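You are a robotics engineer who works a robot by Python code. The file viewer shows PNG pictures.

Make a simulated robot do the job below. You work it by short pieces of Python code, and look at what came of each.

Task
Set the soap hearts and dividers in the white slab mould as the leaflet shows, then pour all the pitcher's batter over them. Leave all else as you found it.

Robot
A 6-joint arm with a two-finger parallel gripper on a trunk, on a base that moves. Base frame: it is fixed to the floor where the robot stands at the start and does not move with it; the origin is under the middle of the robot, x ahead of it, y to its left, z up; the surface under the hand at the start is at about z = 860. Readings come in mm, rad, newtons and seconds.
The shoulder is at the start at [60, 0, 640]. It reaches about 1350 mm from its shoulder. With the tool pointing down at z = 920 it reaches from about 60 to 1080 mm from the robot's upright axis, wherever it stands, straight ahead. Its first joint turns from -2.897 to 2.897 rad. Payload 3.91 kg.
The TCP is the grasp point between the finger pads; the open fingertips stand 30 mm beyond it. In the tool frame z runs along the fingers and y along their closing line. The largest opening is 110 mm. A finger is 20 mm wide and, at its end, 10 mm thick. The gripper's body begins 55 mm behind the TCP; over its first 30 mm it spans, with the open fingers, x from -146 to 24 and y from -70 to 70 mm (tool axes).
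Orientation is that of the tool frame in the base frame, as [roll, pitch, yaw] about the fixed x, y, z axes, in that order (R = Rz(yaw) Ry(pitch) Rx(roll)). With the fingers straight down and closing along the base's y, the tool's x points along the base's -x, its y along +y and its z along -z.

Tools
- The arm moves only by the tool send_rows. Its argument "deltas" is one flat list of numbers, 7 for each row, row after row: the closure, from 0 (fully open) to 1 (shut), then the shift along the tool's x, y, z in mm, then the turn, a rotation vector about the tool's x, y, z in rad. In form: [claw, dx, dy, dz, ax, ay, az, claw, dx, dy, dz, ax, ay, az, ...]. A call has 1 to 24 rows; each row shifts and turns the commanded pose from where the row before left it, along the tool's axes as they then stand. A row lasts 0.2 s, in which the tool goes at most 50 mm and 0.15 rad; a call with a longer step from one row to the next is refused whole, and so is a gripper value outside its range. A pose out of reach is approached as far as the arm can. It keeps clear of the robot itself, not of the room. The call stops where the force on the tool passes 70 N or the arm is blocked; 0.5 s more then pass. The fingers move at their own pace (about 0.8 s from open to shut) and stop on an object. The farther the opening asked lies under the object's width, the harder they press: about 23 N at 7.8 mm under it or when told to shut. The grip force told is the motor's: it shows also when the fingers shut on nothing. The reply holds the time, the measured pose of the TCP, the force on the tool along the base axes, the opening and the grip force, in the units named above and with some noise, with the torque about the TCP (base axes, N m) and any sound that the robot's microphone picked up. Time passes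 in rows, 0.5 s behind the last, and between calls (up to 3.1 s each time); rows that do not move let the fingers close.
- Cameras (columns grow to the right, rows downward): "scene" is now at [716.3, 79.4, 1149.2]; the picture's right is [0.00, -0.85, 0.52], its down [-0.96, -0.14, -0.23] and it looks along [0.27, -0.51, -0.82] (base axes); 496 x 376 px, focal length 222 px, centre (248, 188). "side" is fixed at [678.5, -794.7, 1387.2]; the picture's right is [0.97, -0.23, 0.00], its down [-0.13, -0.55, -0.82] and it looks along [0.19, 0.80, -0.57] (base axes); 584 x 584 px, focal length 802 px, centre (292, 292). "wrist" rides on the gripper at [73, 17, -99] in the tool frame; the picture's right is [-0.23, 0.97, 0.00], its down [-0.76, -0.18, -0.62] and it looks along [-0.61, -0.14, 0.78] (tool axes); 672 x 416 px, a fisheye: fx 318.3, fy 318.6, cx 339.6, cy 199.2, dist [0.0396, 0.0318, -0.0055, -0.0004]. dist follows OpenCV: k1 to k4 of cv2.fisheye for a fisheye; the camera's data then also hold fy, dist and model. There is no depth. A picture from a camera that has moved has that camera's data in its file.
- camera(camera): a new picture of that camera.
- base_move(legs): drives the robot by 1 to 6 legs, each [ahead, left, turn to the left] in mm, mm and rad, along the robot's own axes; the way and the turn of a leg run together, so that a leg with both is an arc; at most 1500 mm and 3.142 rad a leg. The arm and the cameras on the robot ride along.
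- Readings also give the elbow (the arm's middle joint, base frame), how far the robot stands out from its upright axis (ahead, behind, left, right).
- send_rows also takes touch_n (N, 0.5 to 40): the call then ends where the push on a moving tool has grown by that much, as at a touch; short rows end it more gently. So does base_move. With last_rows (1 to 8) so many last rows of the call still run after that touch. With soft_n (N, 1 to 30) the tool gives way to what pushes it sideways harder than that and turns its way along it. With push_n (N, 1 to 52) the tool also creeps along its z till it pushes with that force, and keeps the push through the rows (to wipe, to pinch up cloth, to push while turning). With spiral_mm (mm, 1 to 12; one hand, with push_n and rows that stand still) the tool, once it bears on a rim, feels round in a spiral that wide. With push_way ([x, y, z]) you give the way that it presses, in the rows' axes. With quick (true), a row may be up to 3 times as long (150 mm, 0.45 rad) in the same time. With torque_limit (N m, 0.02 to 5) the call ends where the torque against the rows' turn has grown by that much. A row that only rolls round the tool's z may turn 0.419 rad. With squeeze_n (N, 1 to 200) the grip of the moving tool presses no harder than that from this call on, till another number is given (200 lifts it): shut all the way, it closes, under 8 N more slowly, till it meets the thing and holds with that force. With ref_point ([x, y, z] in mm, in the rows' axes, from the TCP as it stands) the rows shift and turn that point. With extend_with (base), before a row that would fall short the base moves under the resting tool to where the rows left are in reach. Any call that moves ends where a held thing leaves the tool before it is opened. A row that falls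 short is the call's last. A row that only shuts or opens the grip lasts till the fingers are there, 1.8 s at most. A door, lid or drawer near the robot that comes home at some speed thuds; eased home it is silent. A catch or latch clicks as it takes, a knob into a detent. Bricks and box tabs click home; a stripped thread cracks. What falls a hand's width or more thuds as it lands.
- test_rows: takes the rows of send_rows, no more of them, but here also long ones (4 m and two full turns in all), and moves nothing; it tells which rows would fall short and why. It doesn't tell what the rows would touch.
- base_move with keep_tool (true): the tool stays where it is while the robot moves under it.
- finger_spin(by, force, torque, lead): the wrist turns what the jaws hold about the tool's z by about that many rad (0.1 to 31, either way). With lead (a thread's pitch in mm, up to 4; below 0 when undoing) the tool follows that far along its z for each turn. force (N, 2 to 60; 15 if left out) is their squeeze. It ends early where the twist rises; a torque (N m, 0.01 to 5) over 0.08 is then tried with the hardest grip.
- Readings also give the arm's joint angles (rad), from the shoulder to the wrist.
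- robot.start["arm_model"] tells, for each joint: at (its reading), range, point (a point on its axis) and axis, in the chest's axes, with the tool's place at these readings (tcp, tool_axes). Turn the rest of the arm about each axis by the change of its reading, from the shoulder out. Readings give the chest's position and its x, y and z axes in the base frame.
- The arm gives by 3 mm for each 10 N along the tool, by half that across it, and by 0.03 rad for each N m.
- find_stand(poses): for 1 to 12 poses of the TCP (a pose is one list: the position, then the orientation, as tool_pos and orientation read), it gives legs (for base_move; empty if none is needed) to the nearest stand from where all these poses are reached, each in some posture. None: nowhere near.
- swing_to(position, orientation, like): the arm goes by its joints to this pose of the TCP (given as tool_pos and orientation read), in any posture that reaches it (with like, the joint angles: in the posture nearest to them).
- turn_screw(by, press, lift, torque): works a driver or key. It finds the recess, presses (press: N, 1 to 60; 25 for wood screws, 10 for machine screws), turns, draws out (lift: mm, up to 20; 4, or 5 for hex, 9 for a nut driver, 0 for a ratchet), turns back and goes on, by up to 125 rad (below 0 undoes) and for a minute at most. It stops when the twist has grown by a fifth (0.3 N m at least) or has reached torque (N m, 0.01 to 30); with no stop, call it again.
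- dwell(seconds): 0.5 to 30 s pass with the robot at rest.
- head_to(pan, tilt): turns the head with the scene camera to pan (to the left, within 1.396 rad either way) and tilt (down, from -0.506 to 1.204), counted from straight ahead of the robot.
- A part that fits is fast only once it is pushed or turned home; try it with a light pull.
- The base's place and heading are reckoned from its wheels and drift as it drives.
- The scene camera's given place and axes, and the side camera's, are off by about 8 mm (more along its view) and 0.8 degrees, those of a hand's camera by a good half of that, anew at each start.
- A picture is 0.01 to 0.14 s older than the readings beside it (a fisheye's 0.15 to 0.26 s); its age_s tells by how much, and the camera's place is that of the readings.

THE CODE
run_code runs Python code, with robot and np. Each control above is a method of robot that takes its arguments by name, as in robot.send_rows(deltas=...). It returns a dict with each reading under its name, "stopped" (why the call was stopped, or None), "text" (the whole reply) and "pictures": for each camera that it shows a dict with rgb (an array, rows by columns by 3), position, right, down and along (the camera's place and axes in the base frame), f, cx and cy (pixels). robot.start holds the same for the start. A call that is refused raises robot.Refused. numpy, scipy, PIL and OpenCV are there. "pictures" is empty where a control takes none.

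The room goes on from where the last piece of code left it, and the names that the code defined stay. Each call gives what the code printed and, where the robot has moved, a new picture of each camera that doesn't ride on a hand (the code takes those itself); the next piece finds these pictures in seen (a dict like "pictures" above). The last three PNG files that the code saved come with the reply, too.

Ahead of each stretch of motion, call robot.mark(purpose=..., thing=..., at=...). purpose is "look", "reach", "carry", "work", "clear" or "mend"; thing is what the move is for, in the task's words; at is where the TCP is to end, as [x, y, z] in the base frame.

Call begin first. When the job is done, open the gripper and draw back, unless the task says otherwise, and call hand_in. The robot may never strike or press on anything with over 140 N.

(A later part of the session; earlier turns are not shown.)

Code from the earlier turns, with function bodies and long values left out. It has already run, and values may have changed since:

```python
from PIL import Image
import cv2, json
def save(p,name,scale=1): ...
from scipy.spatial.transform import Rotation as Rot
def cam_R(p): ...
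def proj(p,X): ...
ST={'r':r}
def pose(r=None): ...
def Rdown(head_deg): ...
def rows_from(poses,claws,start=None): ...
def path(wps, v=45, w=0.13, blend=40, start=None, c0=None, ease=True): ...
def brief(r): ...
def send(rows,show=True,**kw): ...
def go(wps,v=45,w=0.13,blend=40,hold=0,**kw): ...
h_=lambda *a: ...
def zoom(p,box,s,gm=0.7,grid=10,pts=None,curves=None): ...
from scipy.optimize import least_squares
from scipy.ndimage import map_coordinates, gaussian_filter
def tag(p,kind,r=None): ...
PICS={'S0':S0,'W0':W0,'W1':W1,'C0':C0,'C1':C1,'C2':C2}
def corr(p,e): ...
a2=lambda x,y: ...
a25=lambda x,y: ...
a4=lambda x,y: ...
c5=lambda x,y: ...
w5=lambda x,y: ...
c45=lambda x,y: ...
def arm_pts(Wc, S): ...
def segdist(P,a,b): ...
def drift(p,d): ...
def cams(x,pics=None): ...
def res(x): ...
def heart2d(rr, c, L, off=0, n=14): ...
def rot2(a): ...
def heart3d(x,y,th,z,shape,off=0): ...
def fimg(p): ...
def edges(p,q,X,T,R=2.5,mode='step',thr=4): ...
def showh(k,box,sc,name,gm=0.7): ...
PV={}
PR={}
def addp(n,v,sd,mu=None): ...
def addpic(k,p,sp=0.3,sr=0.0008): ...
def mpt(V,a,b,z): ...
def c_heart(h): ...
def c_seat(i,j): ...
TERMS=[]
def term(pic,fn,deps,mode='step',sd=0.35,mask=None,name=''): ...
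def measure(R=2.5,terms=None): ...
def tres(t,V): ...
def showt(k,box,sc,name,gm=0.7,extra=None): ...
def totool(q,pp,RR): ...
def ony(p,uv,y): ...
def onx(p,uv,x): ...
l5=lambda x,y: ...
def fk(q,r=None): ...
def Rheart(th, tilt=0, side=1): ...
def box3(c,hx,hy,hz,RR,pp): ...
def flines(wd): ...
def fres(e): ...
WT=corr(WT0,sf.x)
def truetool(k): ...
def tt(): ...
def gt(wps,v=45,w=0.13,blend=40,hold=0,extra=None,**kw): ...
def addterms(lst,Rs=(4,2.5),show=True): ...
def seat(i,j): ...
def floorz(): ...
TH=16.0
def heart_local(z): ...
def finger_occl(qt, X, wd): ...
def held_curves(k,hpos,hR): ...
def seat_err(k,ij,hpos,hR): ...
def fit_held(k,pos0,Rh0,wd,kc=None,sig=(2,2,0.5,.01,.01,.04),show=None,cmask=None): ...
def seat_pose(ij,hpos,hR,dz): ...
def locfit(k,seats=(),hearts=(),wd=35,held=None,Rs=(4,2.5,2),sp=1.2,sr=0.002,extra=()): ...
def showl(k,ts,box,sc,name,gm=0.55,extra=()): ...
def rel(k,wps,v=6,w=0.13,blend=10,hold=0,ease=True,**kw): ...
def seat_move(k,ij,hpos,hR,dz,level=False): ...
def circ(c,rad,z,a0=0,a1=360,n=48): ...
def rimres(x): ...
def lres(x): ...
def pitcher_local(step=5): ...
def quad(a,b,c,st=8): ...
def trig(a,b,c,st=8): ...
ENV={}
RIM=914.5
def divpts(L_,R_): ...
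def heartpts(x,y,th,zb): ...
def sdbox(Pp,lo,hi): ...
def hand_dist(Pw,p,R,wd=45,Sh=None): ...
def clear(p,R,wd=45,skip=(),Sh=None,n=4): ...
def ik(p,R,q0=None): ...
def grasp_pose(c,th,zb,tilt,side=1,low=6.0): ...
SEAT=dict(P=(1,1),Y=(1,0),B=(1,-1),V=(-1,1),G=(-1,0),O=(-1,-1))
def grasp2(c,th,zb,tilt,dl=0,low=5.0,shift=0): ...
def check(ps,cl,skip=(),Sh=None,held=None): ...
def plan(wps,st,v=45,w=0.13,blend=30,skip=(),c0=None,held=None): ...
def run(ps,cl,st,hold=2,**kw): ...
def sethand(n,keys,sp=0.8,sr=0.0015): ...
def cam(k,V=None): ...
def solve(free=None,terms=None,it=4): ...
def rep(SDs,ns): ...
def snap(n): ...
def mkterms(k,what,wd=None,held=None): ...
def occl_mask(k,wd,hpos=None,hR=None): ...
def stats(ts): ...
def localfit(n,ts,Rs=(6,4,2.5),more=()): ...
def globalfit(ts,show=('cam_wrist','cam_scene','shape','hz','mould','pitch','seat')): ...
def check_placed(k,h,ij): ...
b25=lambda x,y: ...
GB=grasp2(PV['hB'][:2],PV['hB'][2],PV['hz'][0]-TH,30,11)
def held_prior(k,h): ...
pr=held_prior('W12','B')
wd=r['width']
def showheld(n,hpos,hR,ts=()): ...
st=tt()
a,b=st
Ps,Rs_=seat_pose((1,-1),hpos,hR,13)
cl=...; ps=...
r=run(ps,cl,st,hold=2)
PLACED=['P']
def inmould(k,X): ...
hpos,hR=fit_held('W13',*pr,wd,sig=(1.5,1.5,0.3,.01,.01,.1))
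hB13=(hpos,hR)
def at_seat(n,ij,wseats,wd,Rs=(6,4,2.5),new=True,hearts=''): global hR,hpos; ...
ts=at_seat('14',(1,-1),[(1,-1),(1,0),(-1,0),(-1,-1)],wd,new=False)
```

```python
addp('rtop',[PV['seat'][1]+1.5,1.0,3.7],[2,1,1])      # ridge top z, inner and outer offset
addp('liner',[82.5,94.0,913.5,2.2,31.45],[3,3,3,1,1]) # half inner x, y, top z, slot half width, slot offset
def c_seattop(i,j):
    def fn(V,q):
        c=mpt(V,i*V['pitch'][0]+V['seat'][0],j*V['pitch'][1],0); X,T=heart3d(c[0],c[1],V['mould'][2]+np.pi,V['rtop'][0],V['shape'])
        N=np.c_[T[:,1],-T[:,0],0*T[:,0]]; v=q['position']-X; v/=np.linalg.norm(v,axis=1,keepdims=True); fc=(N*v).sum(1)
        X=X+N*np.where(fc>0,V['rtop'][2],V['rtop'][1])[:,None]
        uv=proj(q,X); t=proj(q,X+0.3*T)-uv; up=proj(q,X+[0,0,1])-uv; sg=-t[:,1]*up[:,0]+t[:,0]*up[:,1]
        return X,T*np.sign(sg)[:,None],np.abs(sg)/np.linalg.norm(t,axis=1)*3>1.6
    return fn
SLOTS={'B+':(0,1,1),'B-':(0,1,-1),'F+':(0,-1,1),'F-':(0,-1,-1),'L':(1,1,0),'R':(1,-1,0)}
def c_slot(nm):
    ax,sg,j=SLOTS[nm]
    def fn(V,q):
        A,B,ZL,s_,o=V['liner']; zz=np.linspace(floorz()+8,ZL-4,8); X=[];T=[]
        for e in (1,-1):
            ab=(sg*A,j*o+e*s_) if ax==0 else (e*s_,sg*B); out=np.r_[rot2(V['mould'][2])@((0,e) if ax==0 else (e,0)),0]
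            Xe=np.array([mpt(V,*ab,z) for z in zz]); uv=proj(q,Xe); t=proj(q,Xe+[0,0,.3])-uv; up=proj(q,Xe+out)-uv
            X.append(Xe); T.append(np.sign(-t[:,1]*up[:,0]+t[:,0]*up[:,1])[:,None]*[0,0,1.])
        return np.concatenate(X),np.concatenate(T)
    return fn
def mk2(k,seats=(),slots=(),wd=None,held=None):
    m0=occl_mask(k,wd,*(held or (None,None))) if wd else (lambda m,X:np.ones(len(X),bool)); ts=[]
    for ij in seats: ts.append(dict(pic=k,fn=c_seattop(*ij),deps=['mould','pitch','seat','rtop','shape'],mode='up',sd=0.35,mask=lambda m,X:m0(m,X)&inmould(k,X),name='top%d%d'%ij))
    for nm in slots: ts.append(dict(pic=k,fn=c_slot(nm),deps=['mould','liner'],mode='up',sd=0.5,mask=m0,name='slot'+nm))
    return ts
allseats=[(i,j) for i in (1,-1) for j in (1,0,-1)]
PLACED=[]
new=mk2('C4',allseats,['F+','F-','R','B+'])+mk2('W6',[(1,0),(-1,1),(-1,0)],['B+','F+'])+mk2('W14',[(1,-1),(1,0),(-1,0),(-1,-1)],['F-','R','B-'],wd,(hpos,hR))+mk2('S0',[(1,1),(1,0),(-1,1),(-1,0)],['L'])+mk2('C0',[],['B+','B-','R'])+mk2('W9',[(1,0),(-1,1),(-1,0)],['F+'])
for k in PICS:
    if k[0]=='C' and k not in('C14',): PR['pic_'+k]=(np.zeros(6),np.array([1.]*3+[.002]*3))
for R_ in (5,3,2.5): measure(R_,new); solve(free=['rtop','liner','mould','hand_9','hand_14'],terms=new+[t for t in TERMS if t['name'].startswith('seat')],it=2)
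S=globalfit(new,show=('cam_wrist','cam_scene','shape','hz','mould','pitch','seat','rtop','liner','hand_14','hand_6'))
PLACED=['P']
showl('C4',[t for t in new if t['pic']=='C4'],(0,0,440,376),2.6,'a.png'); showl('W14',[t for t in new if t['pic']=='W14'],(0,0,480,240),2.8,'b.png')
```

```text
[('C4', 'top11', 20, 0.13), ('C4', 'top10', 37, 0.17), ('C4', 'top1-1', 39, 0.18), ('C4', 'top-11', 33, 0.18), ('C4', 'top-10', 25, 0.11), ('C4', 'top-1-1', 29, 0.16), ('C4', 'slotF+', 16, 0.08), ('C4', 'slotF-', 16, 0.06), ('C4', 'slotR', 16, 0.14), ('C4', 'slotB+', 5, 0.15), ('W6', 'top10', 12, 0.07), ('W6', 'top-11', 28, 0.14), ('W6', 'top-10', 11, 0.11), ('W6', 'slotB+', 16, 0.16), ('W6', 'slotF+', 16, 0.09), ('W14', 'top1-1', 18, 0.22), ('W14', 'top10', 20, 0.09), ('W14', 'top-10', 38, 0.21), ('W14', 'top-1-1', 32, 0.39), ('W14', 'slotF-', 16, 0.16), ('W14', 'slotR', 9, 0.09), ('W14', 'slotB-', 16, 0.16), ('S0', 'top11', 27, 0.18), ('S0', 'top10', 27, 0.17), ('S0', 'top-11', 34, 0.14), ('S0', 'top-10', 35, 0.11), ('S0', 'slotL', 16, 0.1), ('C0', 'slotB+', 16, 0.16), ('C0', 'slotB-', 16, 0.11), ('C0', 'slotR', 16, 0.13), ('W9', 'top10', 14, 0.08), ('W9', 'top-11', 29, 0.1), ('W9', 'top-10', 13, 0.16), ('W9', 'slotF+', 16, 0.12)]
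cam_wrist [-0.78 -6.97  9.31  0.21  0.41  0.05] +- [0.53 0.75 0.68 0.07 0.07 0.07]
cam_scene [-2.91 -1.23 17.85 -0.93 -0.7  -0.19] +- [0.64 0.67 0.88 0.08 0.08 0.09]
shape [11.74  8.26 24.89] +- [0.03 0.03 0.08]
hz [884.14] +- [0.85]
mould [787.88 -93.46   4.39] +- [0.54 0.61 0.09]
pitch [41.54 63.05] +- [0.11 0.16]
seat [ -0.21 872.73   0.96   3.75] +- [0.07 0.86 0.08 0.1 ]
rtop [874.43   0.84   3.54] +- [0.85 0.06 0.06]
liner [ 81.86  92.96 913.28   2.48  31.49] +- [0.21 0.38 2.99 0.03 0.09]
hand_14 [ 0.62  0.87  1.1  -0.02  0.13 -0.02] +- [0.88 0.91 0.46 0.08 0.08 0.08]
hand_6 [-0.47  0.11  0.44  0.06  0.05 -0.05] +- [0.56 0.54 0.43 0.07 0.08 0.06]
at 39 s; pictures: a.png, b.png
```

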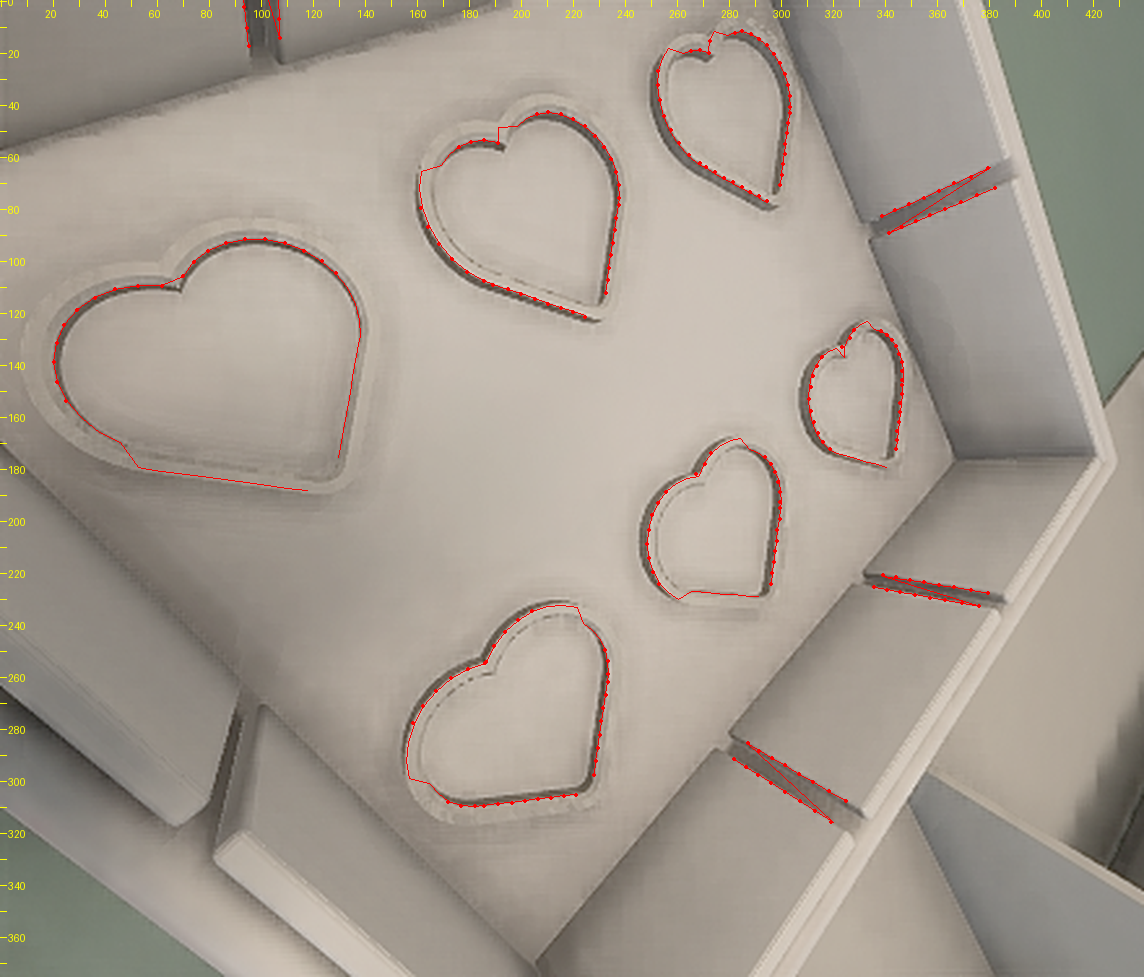

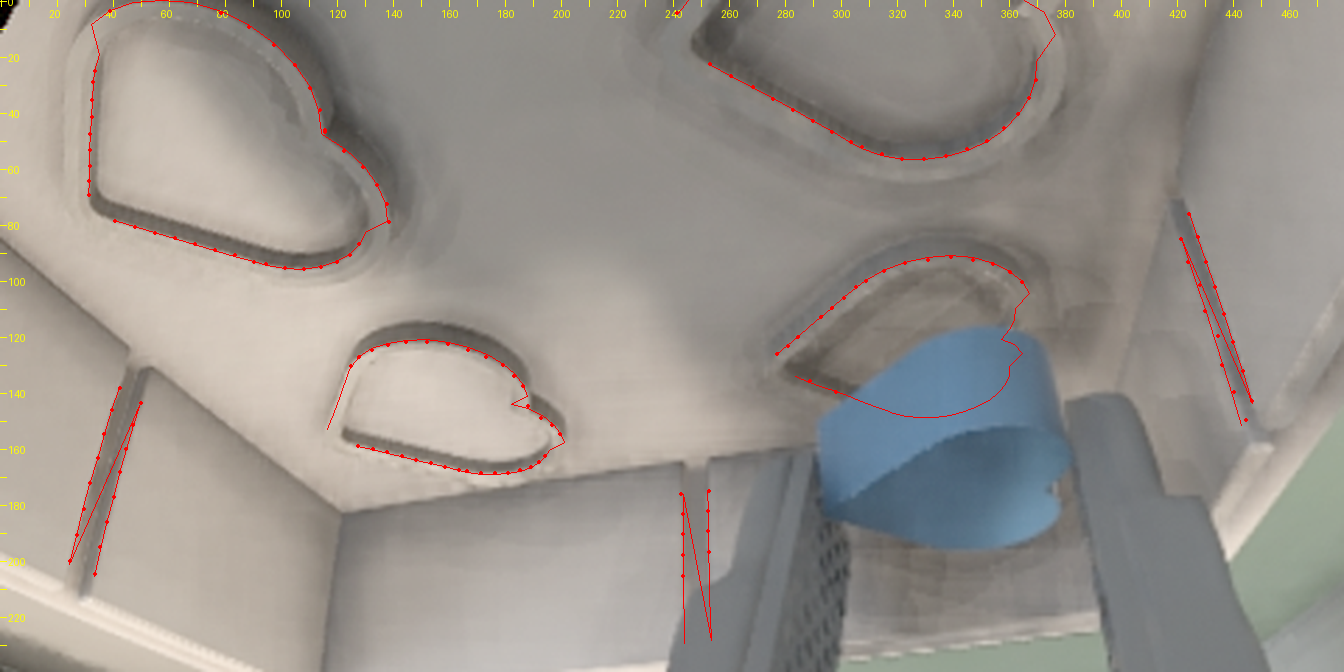

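```python
def floorz(): return PV['rtop'][0]-3.0
def at_seat(n,ij,wseats,slots,wd,Rs=(7,4,2.5),new=True,sig=(.7,.7,.25,.01,.01,.03)):
    global hpos,hR
    if new: snap(n)
    PV['hand_'+n][:]=0; PV['pic_W'+n][:]=0; PR['hand_'+n]=(np.zeros(6),np.array([1.5]*3+[.002]*3))
    ts=mk2('W'+n,wseats,slots,wd,(hpos,hR)); localfit(n,ts,Rs)
    hpos,hR=fit_held('W'+n,hpos,hR,wd,sig=sig); seat_err('W'+n,ij,hpos,hR)
    k='W'+n; q=cam(k); c,th=seat(*ij)
    im=zoom(PICS[k],(140,0,540,240),2.2,0.55,curves=[proj(q,c_) for c_ in held_curves(k,hpos,hR)]+[proj(q,t['fn'](PV,q)[0]) for t in ts],pts=np.concatenate([t['m'][t['ok']] for t in ts]))
    i2=zoom(PICS['C'+n],(150,200,370,376),3,0.45); o=Image.new('RGB',(im.width+i2.width,528)); o.paste(im,(0,0)); o.paste(i2,(im.width,0)); o.save('a.png'); return ts
hpos,hR=hB13
ts=at_seat('14',(1,-1),[(1,-1),(1,0),(-1,0),(-1,-1)],['F-','R','B-'],wd,new=False)
P_,R_=seat_move('W14',(1,-1),hpos,hR,5.0)
r=rel('W14',[(P_,R_,1)],v=6,hold=2)
ts=at_seat('15',(1,-1),[(1,-1),(1,0),(-1,0),(-1,-1)],['F-','R','B-'],wd)
```

```text
[('W14', 'top1-1', 18, 0.23), ('W14', 'top10', 20, 0.1), ('W14', 'top-10', 38, 0.21), ('W14', 'top-1-1', 32, 0.38), ('W14', 'slotF-', 16, 0.11), ('W14', 'slotR', 9, 0.07), ('W14', 'slotB-', 15, 0.18)]
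hand_14 [ 0.62  0.89  1.1  -0.02  0.13 -0.01] +- [0.22 0.16 0.16 0.07 0.07 0.05]
held: n [37, 17] med 0.4 shift [ 0.02 -0.04 -0.03] turn [-0.3  -0.2   0.44]
heart-seat [ 4.2   2.02 15.02] deg [-0.67  0.1   0.22]
{'time_s': 39.9, 'stopped': None, 'tool_pos': [832.8, -142.3, 908.8], 'orientation': [3.137, 0.535, 1.831], 'contact_force': [-0.4, -0.9, -0.2], 'moment': [0.01, -0.01, 0.02], 'width': 35.9, 'gripper_force': 11.0}
    ['mean force: [0.54, -0.62, 0.31]', 'joint angles: [1.435, 0.199, 0.0, 1.682, -0.515, 0.99, 1.183]', 'elbow: [300.1, 143.7, 1211.9]', "joints allow a turn about the tool's z of: [1.745, -4.189]"]
[('W15', 'top1-1', 2, 0.69), ('W15', 'top10', 26, 0.1), ('W15', 'top-10', 42, 0.24), ('W15', 'top-1-1', 32, 0.52), ('W15', 'slotF-', 16, 0.21), ('W15', 'slotR', 0, None), ('W15', 'slotB-', 16, 0.19)]
hand_15 [ 0.22  0.33 -0.31  0.01  0.01  0.02] +- [0.19 0.14 0.15 0.06 0.07 0.05]
held: n [37, 17] med 0.51 shift [-0.02  0.09 -0.04] turn [-0.08 -0.07  0.02]
heart-seat [-0.28  0.57  2.95] deg [-0.59  0.15  0.23]
at 40 s; pictures: scene, side, a.png
```

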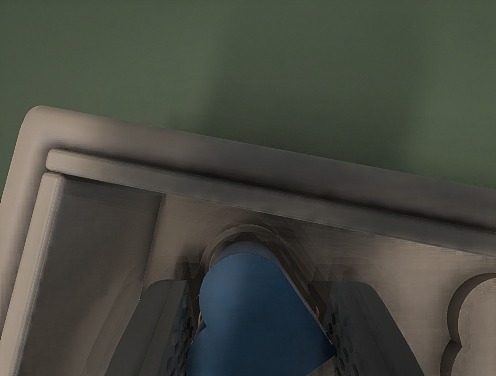

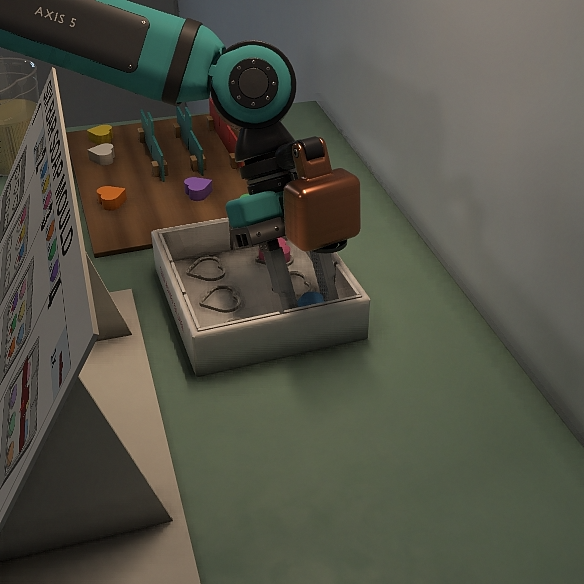

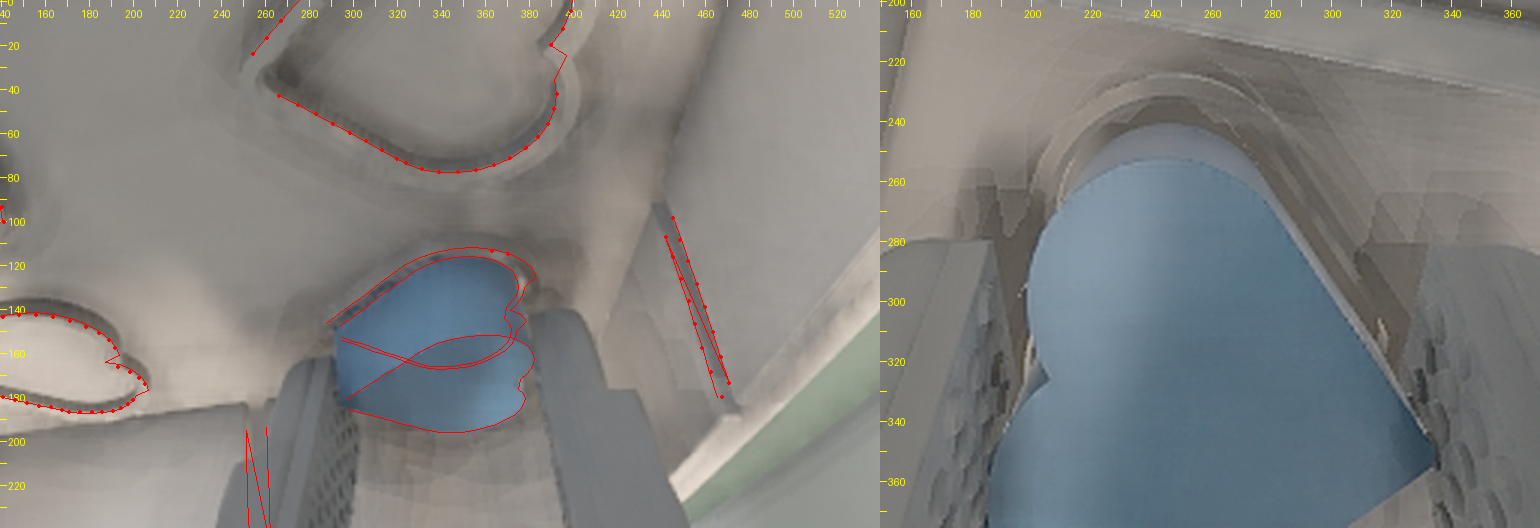

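```python
def headfit(n,wd,R0=(16,10,5,3)):
    k='C'+n; PR['pic_'+k]=(np.zeros(6),np.array([2.]*3+[.006]*3)); a,b=truetool('W'+n); th_=[]
    best=None
    X,T,N=heart_local(TH); Xw=b.apply(hR.apply(X)+hpos)+a; Tw=(b*hR).apply(T); Nw=(b*hR).apply(N); X0=Xw-(b*hR).apply([0,0,TH])
    im=fimg(PICS[k]); gm=np.sqrt(sum(cv2.Sobel(im[...,c],cv2.CV_64F,*d)**2 for c in range(3) for d in((1,0),(0,1)))); gm=gaussian_filter(np.minimum(gm,60),1.0)
    PV['pic_'+k][:]=0; q=cam(k); v=q['position']-X0; vis=(Nw*v).sum(1)/np.linalg.norm(v,axis=1)>0.08
    uv=np.r_[proj(q,Xw),proj(q,X0[vis])]; dist=np.linalg.norm(Xw.mean(0)-q['position']); uv=uv[uv[:,1]<360]; c0=uv.mean(0)
    for du in range(-16,17):
        for dv in range(-16,17):
            sc=map_coordinates(gm,[uv[:,1]+dv,uv[:,0]+du],order=1,mode='constant').mean()
            if best is None or sc>best[0]: best=(sc,du,dv)
    zc=(Xw.mean(0)-q['position'])@q['along']; PV['pic_'+k][:2]=-np.array(best[1:])*zc/q['f']
    th_=[dict(pic=k,fn=lambda V,q:(Xw,Tw),deps=[],mode='step',sd=.6,mask=None,name='top'),dict(pic=k,fn=lambda V,q:(X0,Tw,vis),deps=[],mode='step',sd=.6,mask=None,name='bot')]
    for R_ in (4,3,2.5): measure(R_,th_); solve(free=['pic_'+k],terms=th_,it=3)
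    print('head shift px',best[1:],PV['pic_'+k][:3]); stats(th_); return Xw,X0
def headshow(n,ij,Xw,X0,d=(0,0),name='a.png',box=(170,205,360,376)):
    k='C'+n; q=cam(k); c,th=seat(*ij); c=c+d
    ring=[heart3d(*c,th,floorz()+3,PV['shape'],o)[0] for o in PV['rtop'][1:]]
    p=PICS[k]; g_=np.asarray(p['rgb'],float); sub=g_[box[1]:box[3],box[0]:box[2]]; lo,hi=np.percentile(sub,(1,99.5)); pp=dict(p); pp['rgb']=np.clip((g_-lo)/(hi-lo)*255,0,255)
    i1=zoom(pp,box,4,0.8); i2=zoom(pp,box,4,0.8,curves=[proj(q,c_) for c_ in [Xw,X0]+ring]); o=Image.new('RGB',(2*i1.width,i1.height)); o.paste(i1,(0,0)); o.paste(i2,(i1.width,0)); o.save(name)
Xw,X0=headfit('15',wd); headshow('15',(1,-1),Xw,X0)
```

```text
head shift px (-6, 6) [ 1.46 -1.58  0.58]
[('C15', 'top', 29, 0.17), ('C15', 'bot', 7, 0.19)]
at 40 s; pictures: a.png
```

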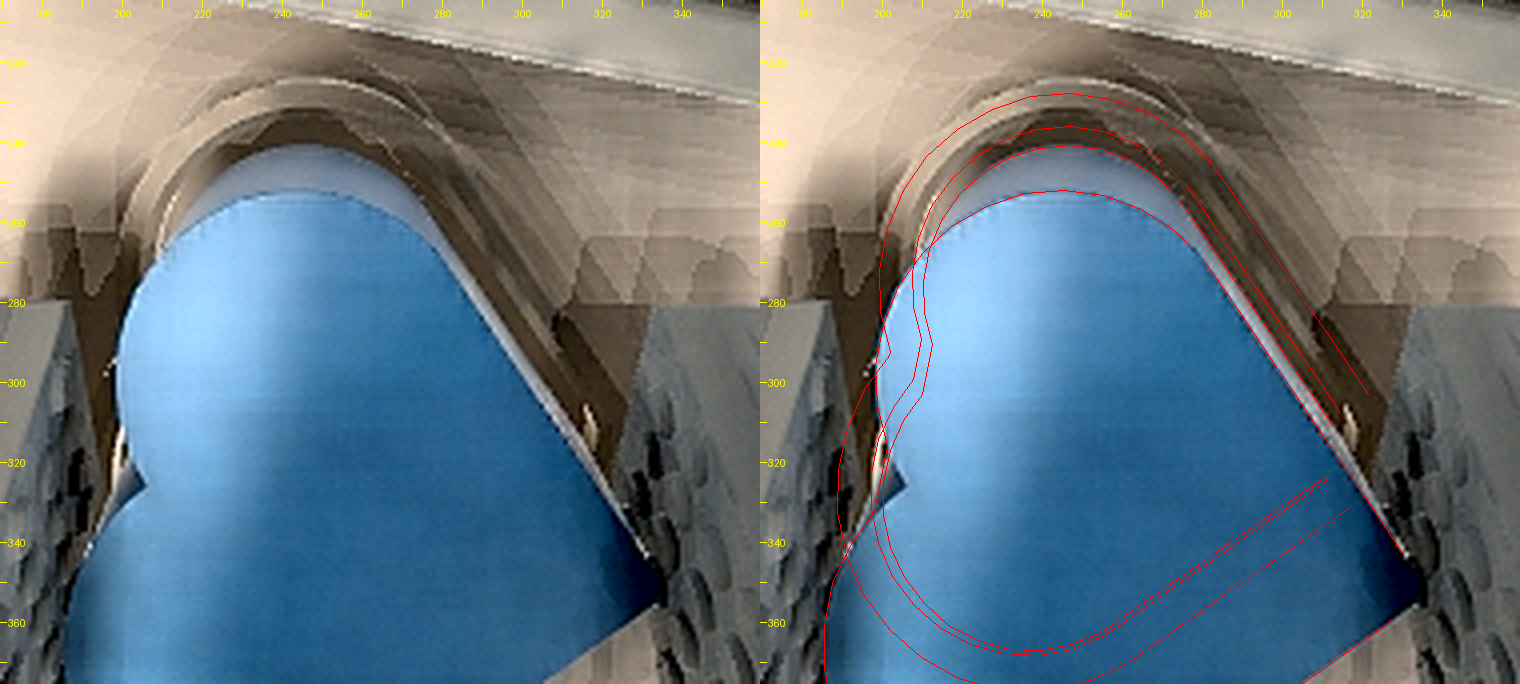

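```python
def along_ray(dxy):
    # move the held-heart estimate along the wrist camera's ray so that it comes dxy mm (level) nearer
    global hpos
    c=hpos+hR.apply([0,0,8]); v=WT['position']-c; vh=hR.inv().apply(v); hpos=hpos+v*dxy/np.hypot(*vh[:2])
along_ray(1.45); seat_err('W15',(1,-1),hpos,hR)
def insert(n,ij,up=3.6):
    P1,R1_=seat_move('W'+n,ij,hpos,hR,up); P2,_=seat_move('W'+n,ij,hpos,hR,-2.0)
    return rel('W'+n,[(P1,R1_,1),(P2,R1_,1)],v=1.6,blend=0,ease=False,hold=2,touch_n=3)
r=insert('15',(1,-1))
r=robot.dwell(seconds=0.5); ST['r']=r; brief(r)
ts=at_seat('16',(1,-1),[(1,0),(-1,0),(-1,-1)],['F-','B-'],wd,sig=(.1,.1,.1,.01,.01,.02))
Xw,X0=headfit('16',wd); headshow('16',(1,-1),Xw,X0,name='b.png')
```

```text
heart-seat [-0.45  2.02  3.74] deg [-0.59  0.15  0.23]
{'time_s': 41.1, 'stopped': "stopped in row 4: the force on the tool changed by as much as was asked; the commanded pose now lies on the row's line, as far along as the tool got", 'tool_pos': [833.3, -143.0, 908.4], 'orientation': [3.137, 0.532, 1.825], 'contact_force': [-0.6, 1.0, -0.8], 'moment': [0.02, 0.02, 0.0], 'width': 35.9, 'gripper_force': 11.3}
    ['joint angles: [1.436, 0.202, 0.0, 1.679, -0.517, 0.993, 1.189]', 'elbow: [301.4, 144.8, 1209.9]', "joints allow a turn about the tool's z of: [1.745, -4.189]", "stopped in row 4: the force on the tool changed by as much as was asked; the commanded pose now lies on the row's line, as far along as the tool got"]
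{'time_s': 41.6, 'stopped': None, 'tool_pos': [833.1, -143.1, 908.8], 'orientation': [3.136, 0.531, 1.822], 'contact_force': [0.3, 2.9, -0.4], 'moment': [0.1, -0.04, 0.01], 'width': 35.9, 'gripper_force': 11.4}
    ['mean force: [1.17, 2.13, -0.57]', 'joint angles: [1.438, 0.202, 0.0, 1.679, -0.511, 0.993, 1.183]', 'elbow: [301.4, 144.8, 1209.9]']
[('W16', 'top10', 25, 0.09), ('W16', 'top-10', 41, 0.24), ('W16', 'top-1-1', 31, 0.39), ('W16', 'slotF-', 16, 0.16), ('W16', 'slotB-', 16, 0.26)]
hand_16 [ 0.33  0.29 -0.64 -0.13  0.08 -0.06] +- [0.18 0.14 0.15 0.06 0.07 0.05]
held: n [36, 17] med 0.7 shift [-0.01  0.   -0.05] turn [-0.38 -0.1  -0.03]
heart-seat [0.1  0.17 2.75] deg [-0.09  0.3  -0.19]
head shift px (-4, 0) [ 0.96 -0.18  0.06]
[('C16', 'top', 28, 0.24), ('C16', 'bot', 7, 0.26)]
at 42 s; pictures: scene, side, a.png, b.png
```

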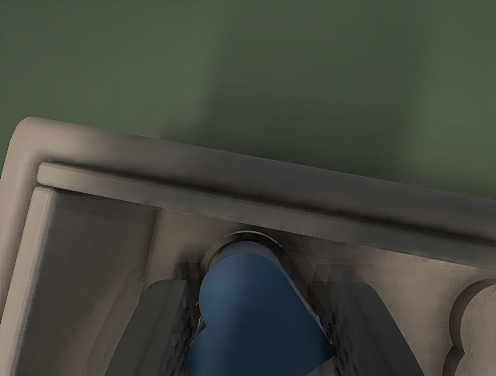

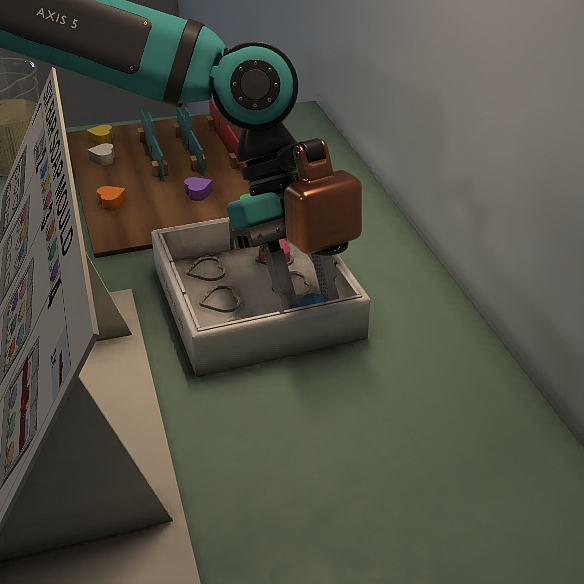

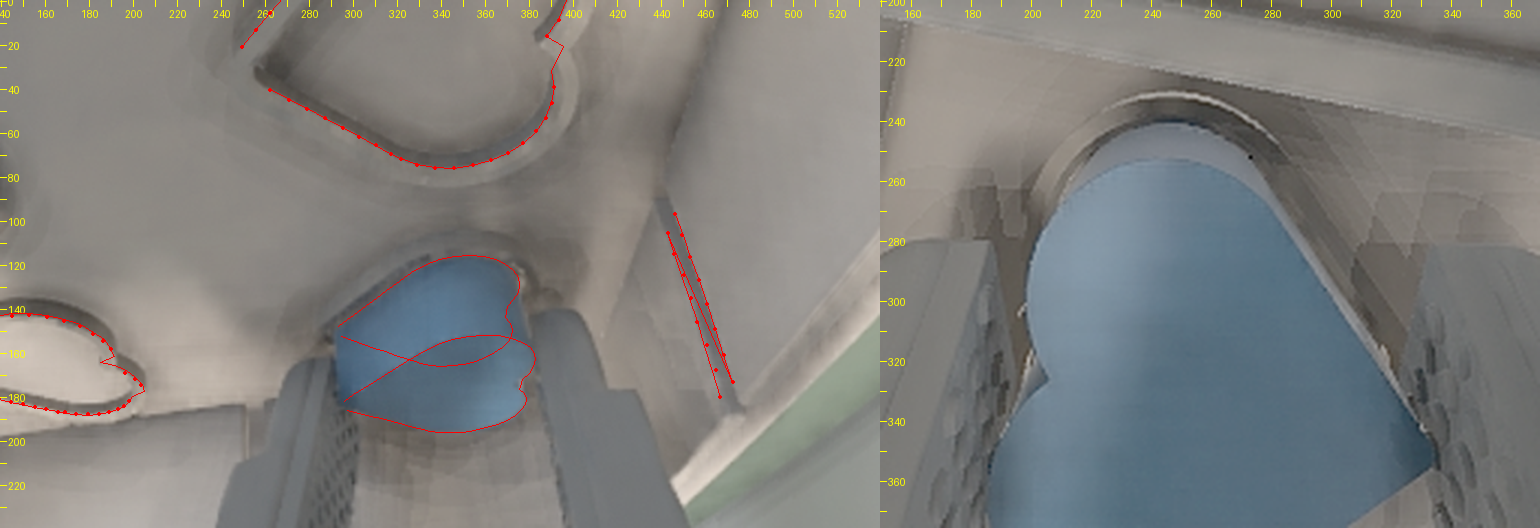

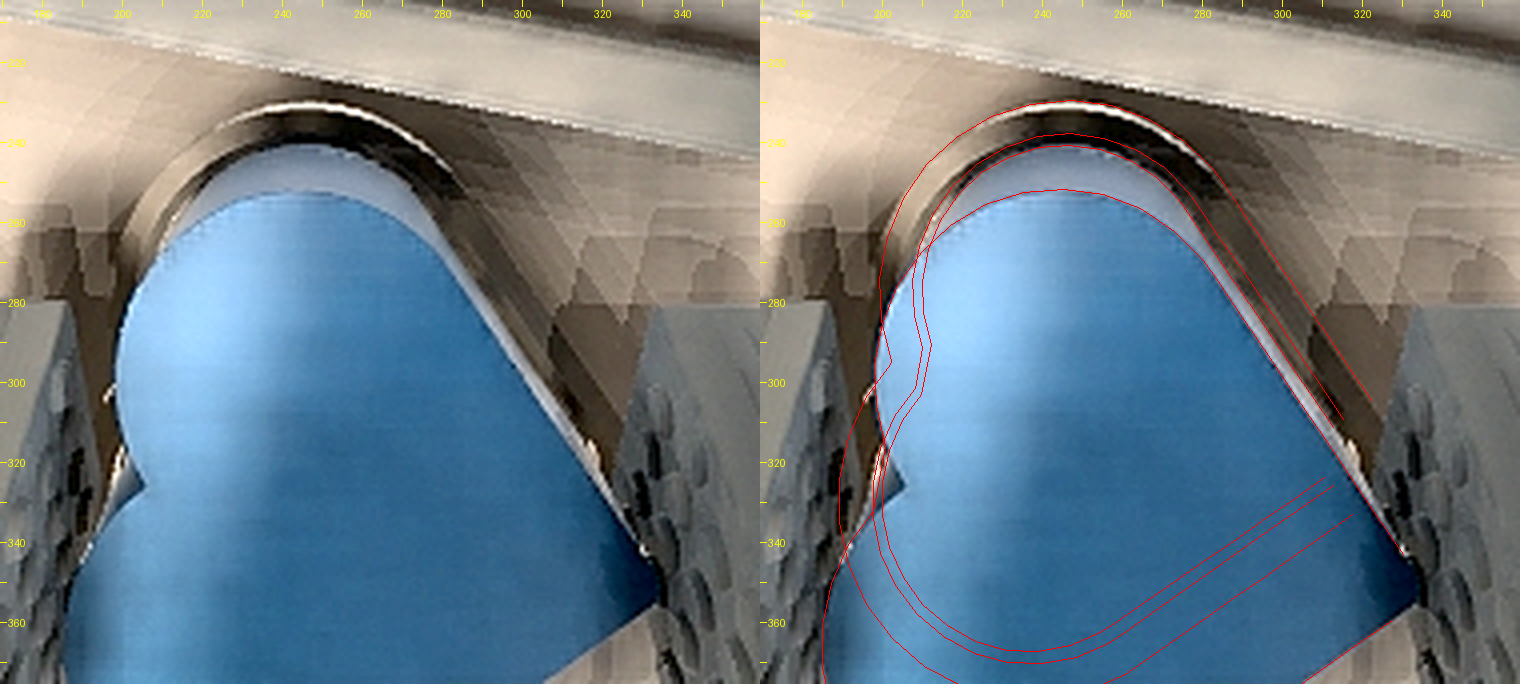

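```python
a,b=truetool('W16')
r=rel('W16',[(a+[0.25,0.55,-0.8],b,1),(a+[0.25,0.55,-5.0],b,1)],v=1.5,blend=0,ease=False,hold=3,touch_n=4)
ts=at_seat('17',(1,-1),[(1,0),(-1,0),(-1,-1)],['F-','B-'],wd,sig=(.1,.1,.1,.01,.01,.02))
Xw,X0=headfit('17',wd); headshow('17',(1,-1),Xw,X0,name='b.png')
```

```text
{'time_s': 43.1, 'stopped': "stopped in row 5: the force on the tool changed by as much as was asked; the commanded pose now lies on the row's line, as far along as the tool got", 'tool_pos': [832.5, -143.9, 906.5], 'orientation': [3.139, 0.533, 1.822], 'contact_force': [-1.4, 0.6, 1.9], 'moment': [0.01, 0.04, -0.01], 'width': 35.9, 'gripper_force': 10.3}
    ['joint angles: [1.436, 0.204, 0.0, 1.682, -0.518, 0.99, 1.192]', 'elbow: [303.7, 143.8, 1211.2]', "joints allow a turn about the tool's z of: [1.745, -4.189]", "stopped in row 5: the force on the tool changed by as much as was asked; the commanded pose now lies on the row's line, as far along as the tool got"]
[('W17', 'top10', 27, 0.12), ('W17', 'top-10', 42, 0.21), ('W17', 'top-1-1', 32, 0.32), ('W17', 'slotF-', 16, 0.21), ('W17', 'slotB-', 15, 0.28)]
hand_17 [ 0.93 -0.29 -1.3  -0.11  0.02  0.02] +- [0.18 0.14 0.15 0.06 0.06 0.05]
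held: n [36, 13] med 0.71 shift [ 0.02 -0.04 -0.1 ] turn [-0.23  0.11 -0.18]
heart-seat [0.17 0.12 0.37] deg [ 0.01  0.28 -0.47]
head shift px (-7, -4) [ 1.7   0.62 -1.19]
[('C17', 'top', 28, 0.23), ('C17', 'bot', 7, 0.3)]
at 43 s; pictures: scene, side, a.png, b.png
```

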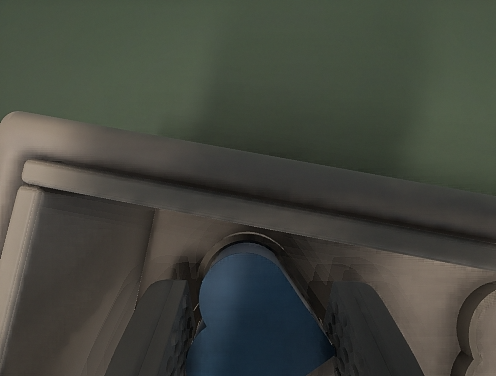

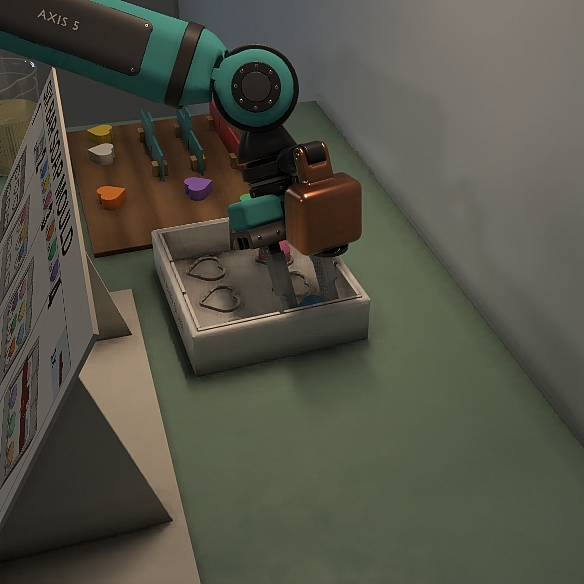

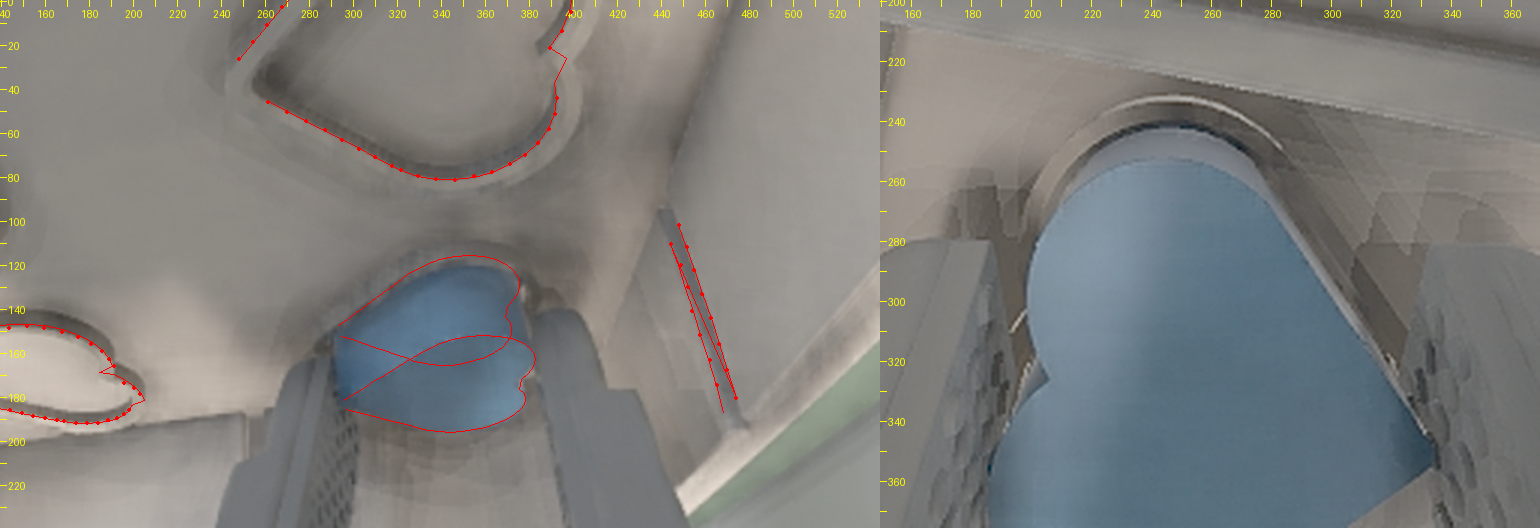

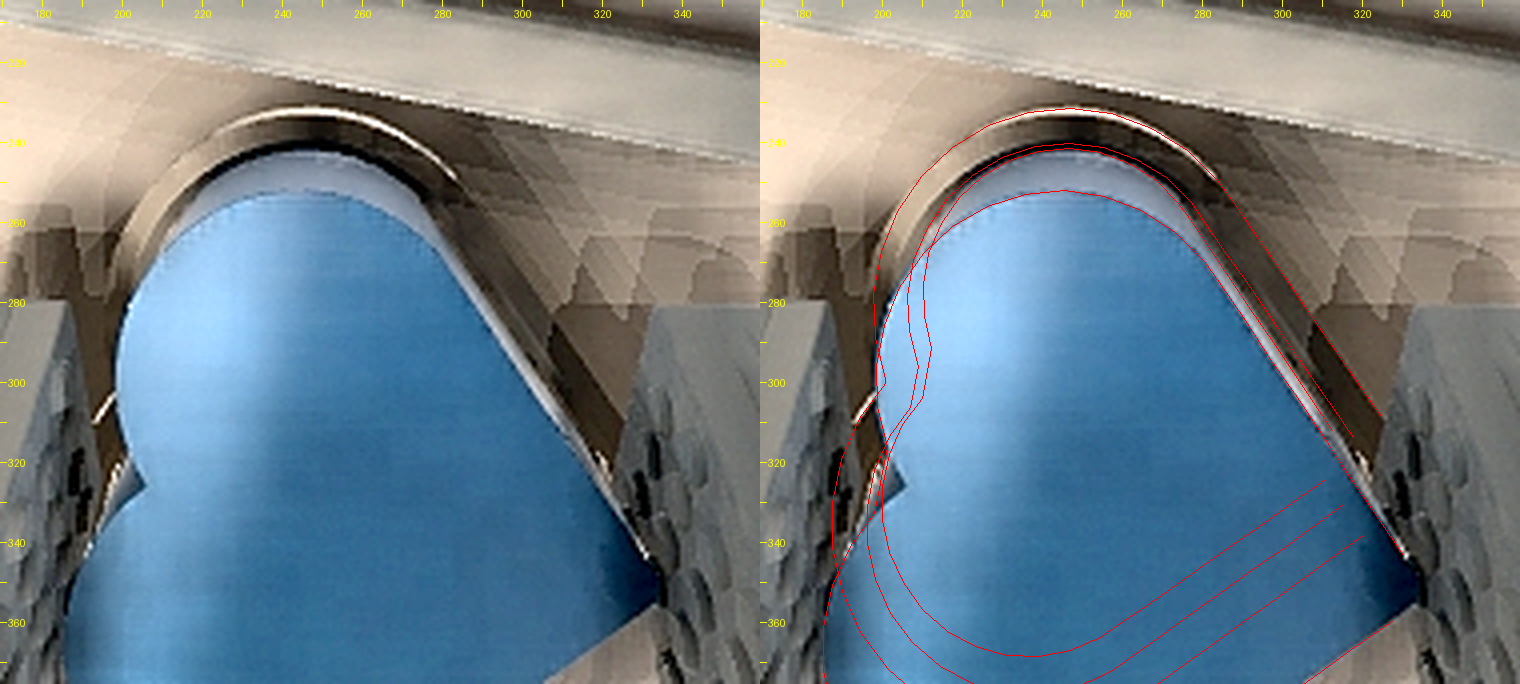

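```python
def placed(h):
    PLACED.append(h); c,th=seat(*SEAT[h]); ENV['h'+h]=heartpts(*c,th,floorz())
NAME=dict(P='pink',Y='yellow',B='blue',V='purple',G='green',O='orange')
def next_heart(prev,h,tilt,n,via=None,up=68,dl=0,low=5.5):
    global GB
    placed(prev); st=tt(); a,b=st
    GB=grasp2(PV['h'+h][:2],PV['h'+h][2],PV['hz'][0]-TH,tilt,dl,low)
    wps=[(a+[0,0,up],b,0.6)]+(via(GB) if via else [])+[(GB[0]+[0,0,85],GB[1],0.55),(GB[0]+[0,0,26],GB[1],0.55)]
    ps,cl,m=plan(wps,st,blend=22,skip=['h'+prev,'h'+h],c0=0.6)
    if m<3: PLACED.pop(); return None
    robot.mark(purpose='clear',thing=NAME[prev]+' soap heart',at=list(a+[0,0,up]))
    send([[0.6,0,0,0,0,0,0]],show=False)
    robot.mark(purpose='reach',thing=NAME[h]+' soap heart',at=list(GB[0]))
    r=run(ps,cl,st); snap(n); save(PICS['W'+n],'a.png',1.5); return r
r=next_heart('B','Y',15,'18',via=lambda G:[(np.array([760,150,1010.]),G[1],0.57)])
```

```text
rows 17 clear [(7, 0, 'mould', 'finger'), (24, 15, 'pitcher', 'body'), (25, 0, 'leaflet', 'forearm'), (27, 15, 'pitcher', 'head'), (33, 12, 't1', 'finger'), (40, 14, 'pitcher', 'finger')]
   q min [ 0.66 -0.05  0.    1.6  -0.51  1.03  1.16] max [ 1.43  0.19  0.    1.89 -0.21  1.56  2.29] step [0.07 0.03 0.   0.06 0.04 0.07 0.11]
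{'time_s': 48.1, 'stopped': None, 'tool_pos': [647.5, 371.0, 930.0], 'orientation': [-3.139, 0.26, 1.308], 'contact_force': [-0.4, 0.5, -0.8], 'moment': [0.0, 0.01, 0.0], 'width': 48.7, 'gripper_force': 0.0}
    ['mean force: [0.53, 0.2, -0.6]', 'joint angles: [0.677, -0.045, 0.0, 1.892, -0.202, 1.459, 2.276]', 'elbow: [163.4, 209.3, 1232.4]', "joints allow a turn about the tool's z of: [0.698, -5.236]"]
   true [648.59 372.27 932.4 ] err [-0.65 -2.81  1.19] [ 0.16  0.25 -0.15]
at 48 s; pictures: scene, side, a.png
```

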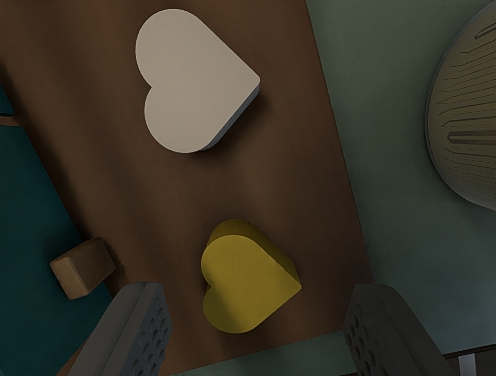

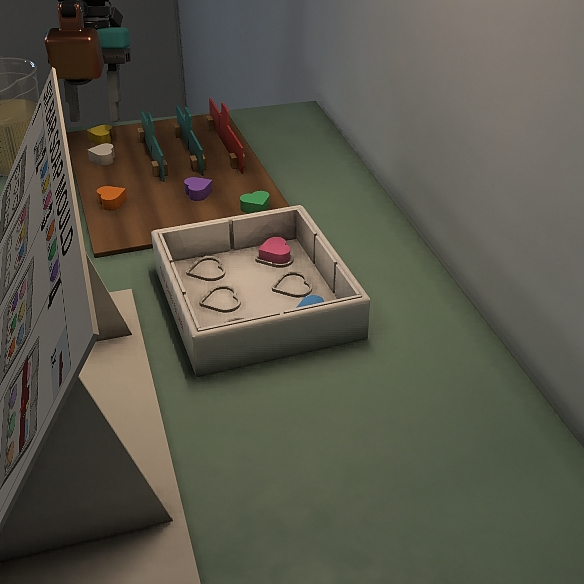

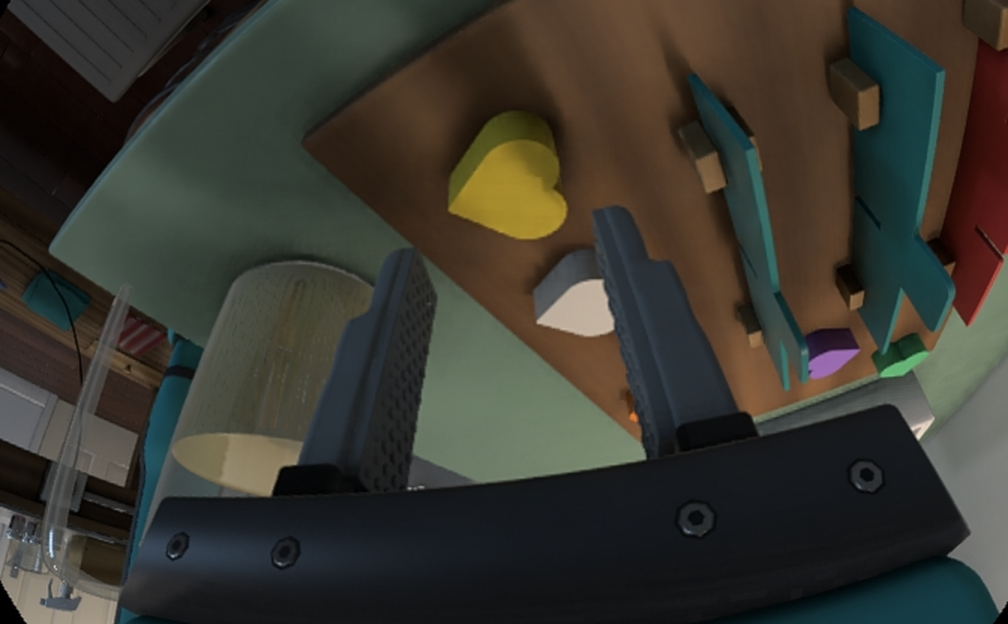

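```python
def pick(h,n,whearts,tilt,dl=0,low=5.5,chearts=None):
    global hpos,hR,wd,pr,GB
    w0=ST['r']['width']; PR['hand_'+n]=(np.zeros(6),np.array([1.2]*3+[.002]*3)); PR['pic_C'+n]=(np.zeros(6),np.array([1.2]*3+[.002]*3))
    ts=mkterms('W'+n,whearts,w0)+mkterms('C'+n,chearts or h,w0); localfit(n,ts,Rs=(8,5,2.5))
    GB=grasp2(PV['h'+h][:2],PV['h'+h][2],PV['hz'][0]-TH,tilt,dl,low); Gp=GB[0]
    c=ST['c']; r=rel('W'+n,[(Gp+[0,0,15],GB[1],c),(Gp,GB[1],c)],v=13,blend=6,hold=2)
    m=n+'g'; snap(m); PR['pic_C'+m]=(np.zeros(6),np.array([1.2]*3+[.002]*3)); ts=mkterms('W'+m,whearts,w0)+mkterms('C'+m,h,w0); localfit(m,ts,Rs=(8,5,2.5))
    a,b=truetool('W'+m); e=a-Gp; print('err',e,np.degrees((b*GB[1].inv()).as_rotvec()))
    if np.abs(e).max()>2.2: return False
    r=send([[1,0,0,0,0,0,0],[1,0,0,0,0,0,0]]); wd=r['width']; k=n+'h'; snap(k); pr=held_prior('W'+m,h)
    # the head keeps its place on the hand between the two pictures
    qt=totool(cam('C'+m),a,b); hpos,hR=fit_held2('W'+k,'C'+k,qt,*pr,wd); HEADQ[0]=qt
    ims=[zoom(PICS[kk],box,3,0.55,curves=[proj(q,hR.apply(heart_local(z)[0])+hpos) for z in (0,TH)]) for kk,q,box in (('W'+k,WT,(240,70,440,250)),('C'+k,qt,(140,196,400,376)))]
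    im=Image.new('RGB',(ims[0].width+ims[1].width,540)); im.paste(ims[0],(0,0)); im.paste(ims[1],(ims[0].width,0)); im.save('a.png'); return True
HEADQ=[None]
def fit_held2(kw,kc,qt,pos0,Rh0,wd,sig=(2,2,1.5,.015,.015,.06)):
    sig=np.array(sig); e=np.zeros(6); views=[(PICS[kw],WT),(PICS[kc],qt)]
    def place(e,X): return (Rh0*Rot.from_rotvec(e[3:])).apply(X)+pos0+Rh0.apply(e[:3])
    for R_ in (5,3,2):
        ms=[]
        for vi,(p,q) in enumerate(views):
          for z in (TH,0):
            X,T,N=heart_local(z); Xw=place(e,X); Rr=Rh0*Rot.from_rotvec(e[3:]); m,n,ok=edges(p,q,Xw,Rr.apply(T),R_*(1+0.6*vi),thr=4)
            v=q['position']-Xw; fc=(Rr.apply(N)*v).sum(1)/np.linalg.norm(v,axis=1); ok&=~finger_occl(q,Xw,wd)
            if z==0: ok&=fc>0.15
            ms.append((q,X[ok],m[ok],n[ok],0.4*(1+1.5*vi)))
        rr_=lambda e:np.concatenate([((proj(q,place(e,X))-m)*n).sum(1)/sd for q,X,m,n,sd in ms if len(X)])
        for _ in range(4):
            wt=np.sqrt(1/(1+(rr_(e)/1.0)**2)) if _ else 1
            e=least_squares(lambda e:np.r_[rr_(e)*wt*0.6,e/sig],e).x
    print('held: n',[len(x[1]) for x in ms],'med',np.median(np.abs(rr_(e))).round(2),'shift',e[:3],'turn',np.degrees(e[3:]))
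    return pos0+Rh0.apply(e[:3]),Rh0*Rot.from_rotvec(e[3:])
def plan_carry(h,via=None,up=72):
    global st,ps,cl,Ps
    st=tt(); a,b=st; Ps,Rs_=seat_pose(SEAT[h],hpos,hR,14)
    ps,cl,m=plan([(a+[0,0,up],b,1)]+(via(Ps,Rs_) if via else [])+[(Ps+[0,0,62],Rs_,1),(Ps,Rs_,1)],st,blend=20,skip=['h'+h],held=wd)
    print(clear(*seat_pose(SEAT[h],hpos,hR,0),44,skip=['h'+h])); return m
ok=pick('Y','18','YWG',15,chearts='YW')
if ok: plan_carry('Y',via=lambda P,R:[(np.array([750,170,1000.]),R,1)],up=85)
```

```text
[('W18', 'hY', 44, 0.13), ('W18', 'hW', 27, 0.15), ('W18', 'hG', 44, 0.14), ('C18', 'hY', 44, 0.09), ('C18', 'hW', 44, 0.1)]
hand_18 [-0.3   0.94  0.3  -0.09 -0.07  0.03] +- [0.23 0.19 0.37 0.07 0.07 0.05]
{'time_s': 49.8, 'stopped': None, 'tool_pos': [648.1, 373.3, 902.5], 'orientation': [3.137, 0.257, 1.315], 'contact_force': [0.1, 0.0, 0.0], 'moment': [0.03, -0.01, -0.05], 'width': 48.7, 'gripper_force': 0.0}
    ['mean force: [-0.16, 0.2, 0.08]', 'joint angles: [0.67, -0.038, 0.0, 1.936, -0.209, 1.403, 2.288]', 'elbow: [170.8, 209.2, 1235.4]', "joints allow a turn about the tool's z of: [0.698, -5.236]"]
[('W18g', 'hY', 44, 0.1), ('W18g', 'hW', 28, 0.1), ('W18g', 'hG', 32, 0.15), ('C18g', 'hY', 9, 0.83)]
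hand_18g [ 0.85 -0.38  0.24 -0.04 -0.06  0.02] +- [0.2  0.19 0.3  0.06 0.06 0.06]
err [-0.94 -0.39 -0.34] [ 0.   -0.2   0.42]
{'time_s': 51.1, 'stopped': None, 'tool_pos': [648.4, 373.2, 902.9], 'orientation': [3.139, 0.26, 1.317], 'contact_force': [0.2, 0.7, 1.2], 'moment': [0.05, -0.03, -0.02], 'width': 35.2, 'gripper_force': 10.7}
    ['mean force: [0.13, 0.12, 0.16]', 'joint angles: [0.672, -0.037, 0.0, 1.932, -0.208, 1.407, 2.285]', 'elbow: [171.1, 211.6, 1234.1]', "joints allow a turn about the tool's z of: [0.698, -5.236]"]
held: n [37, 18, 20, 13] med 0.67 shift [ 1.11 -0.83  1.  ] turn [-0.54  0.3   1.06]
rows 16 clear [(9, 15, 'mould', 'finger'), (24, 0, 'pitcher', 'body'), (27, 0, 'pitcher', 'head'), (31, 4, 't1', 'finger'), (32, 15, 'hB', 'finger'), (37, 15, 'hP', 'finger')]
   q min [ 0.66 -0.05  0.    1.52 -0.27  1.23  1.23] max [ 1.41  0.22  0.    1.89 -0.2   1.56  2.28] step [0.07 0.04 0.   0.07 0.02 0.08 0.13]
[(4, 'mould', 'finger'), (33, 'hB', 'finger'), (35, 'hP', 'finger'), (35, 'leaflet', 'forearm')]
at 51 s; pictures: scene, side, a.png
```

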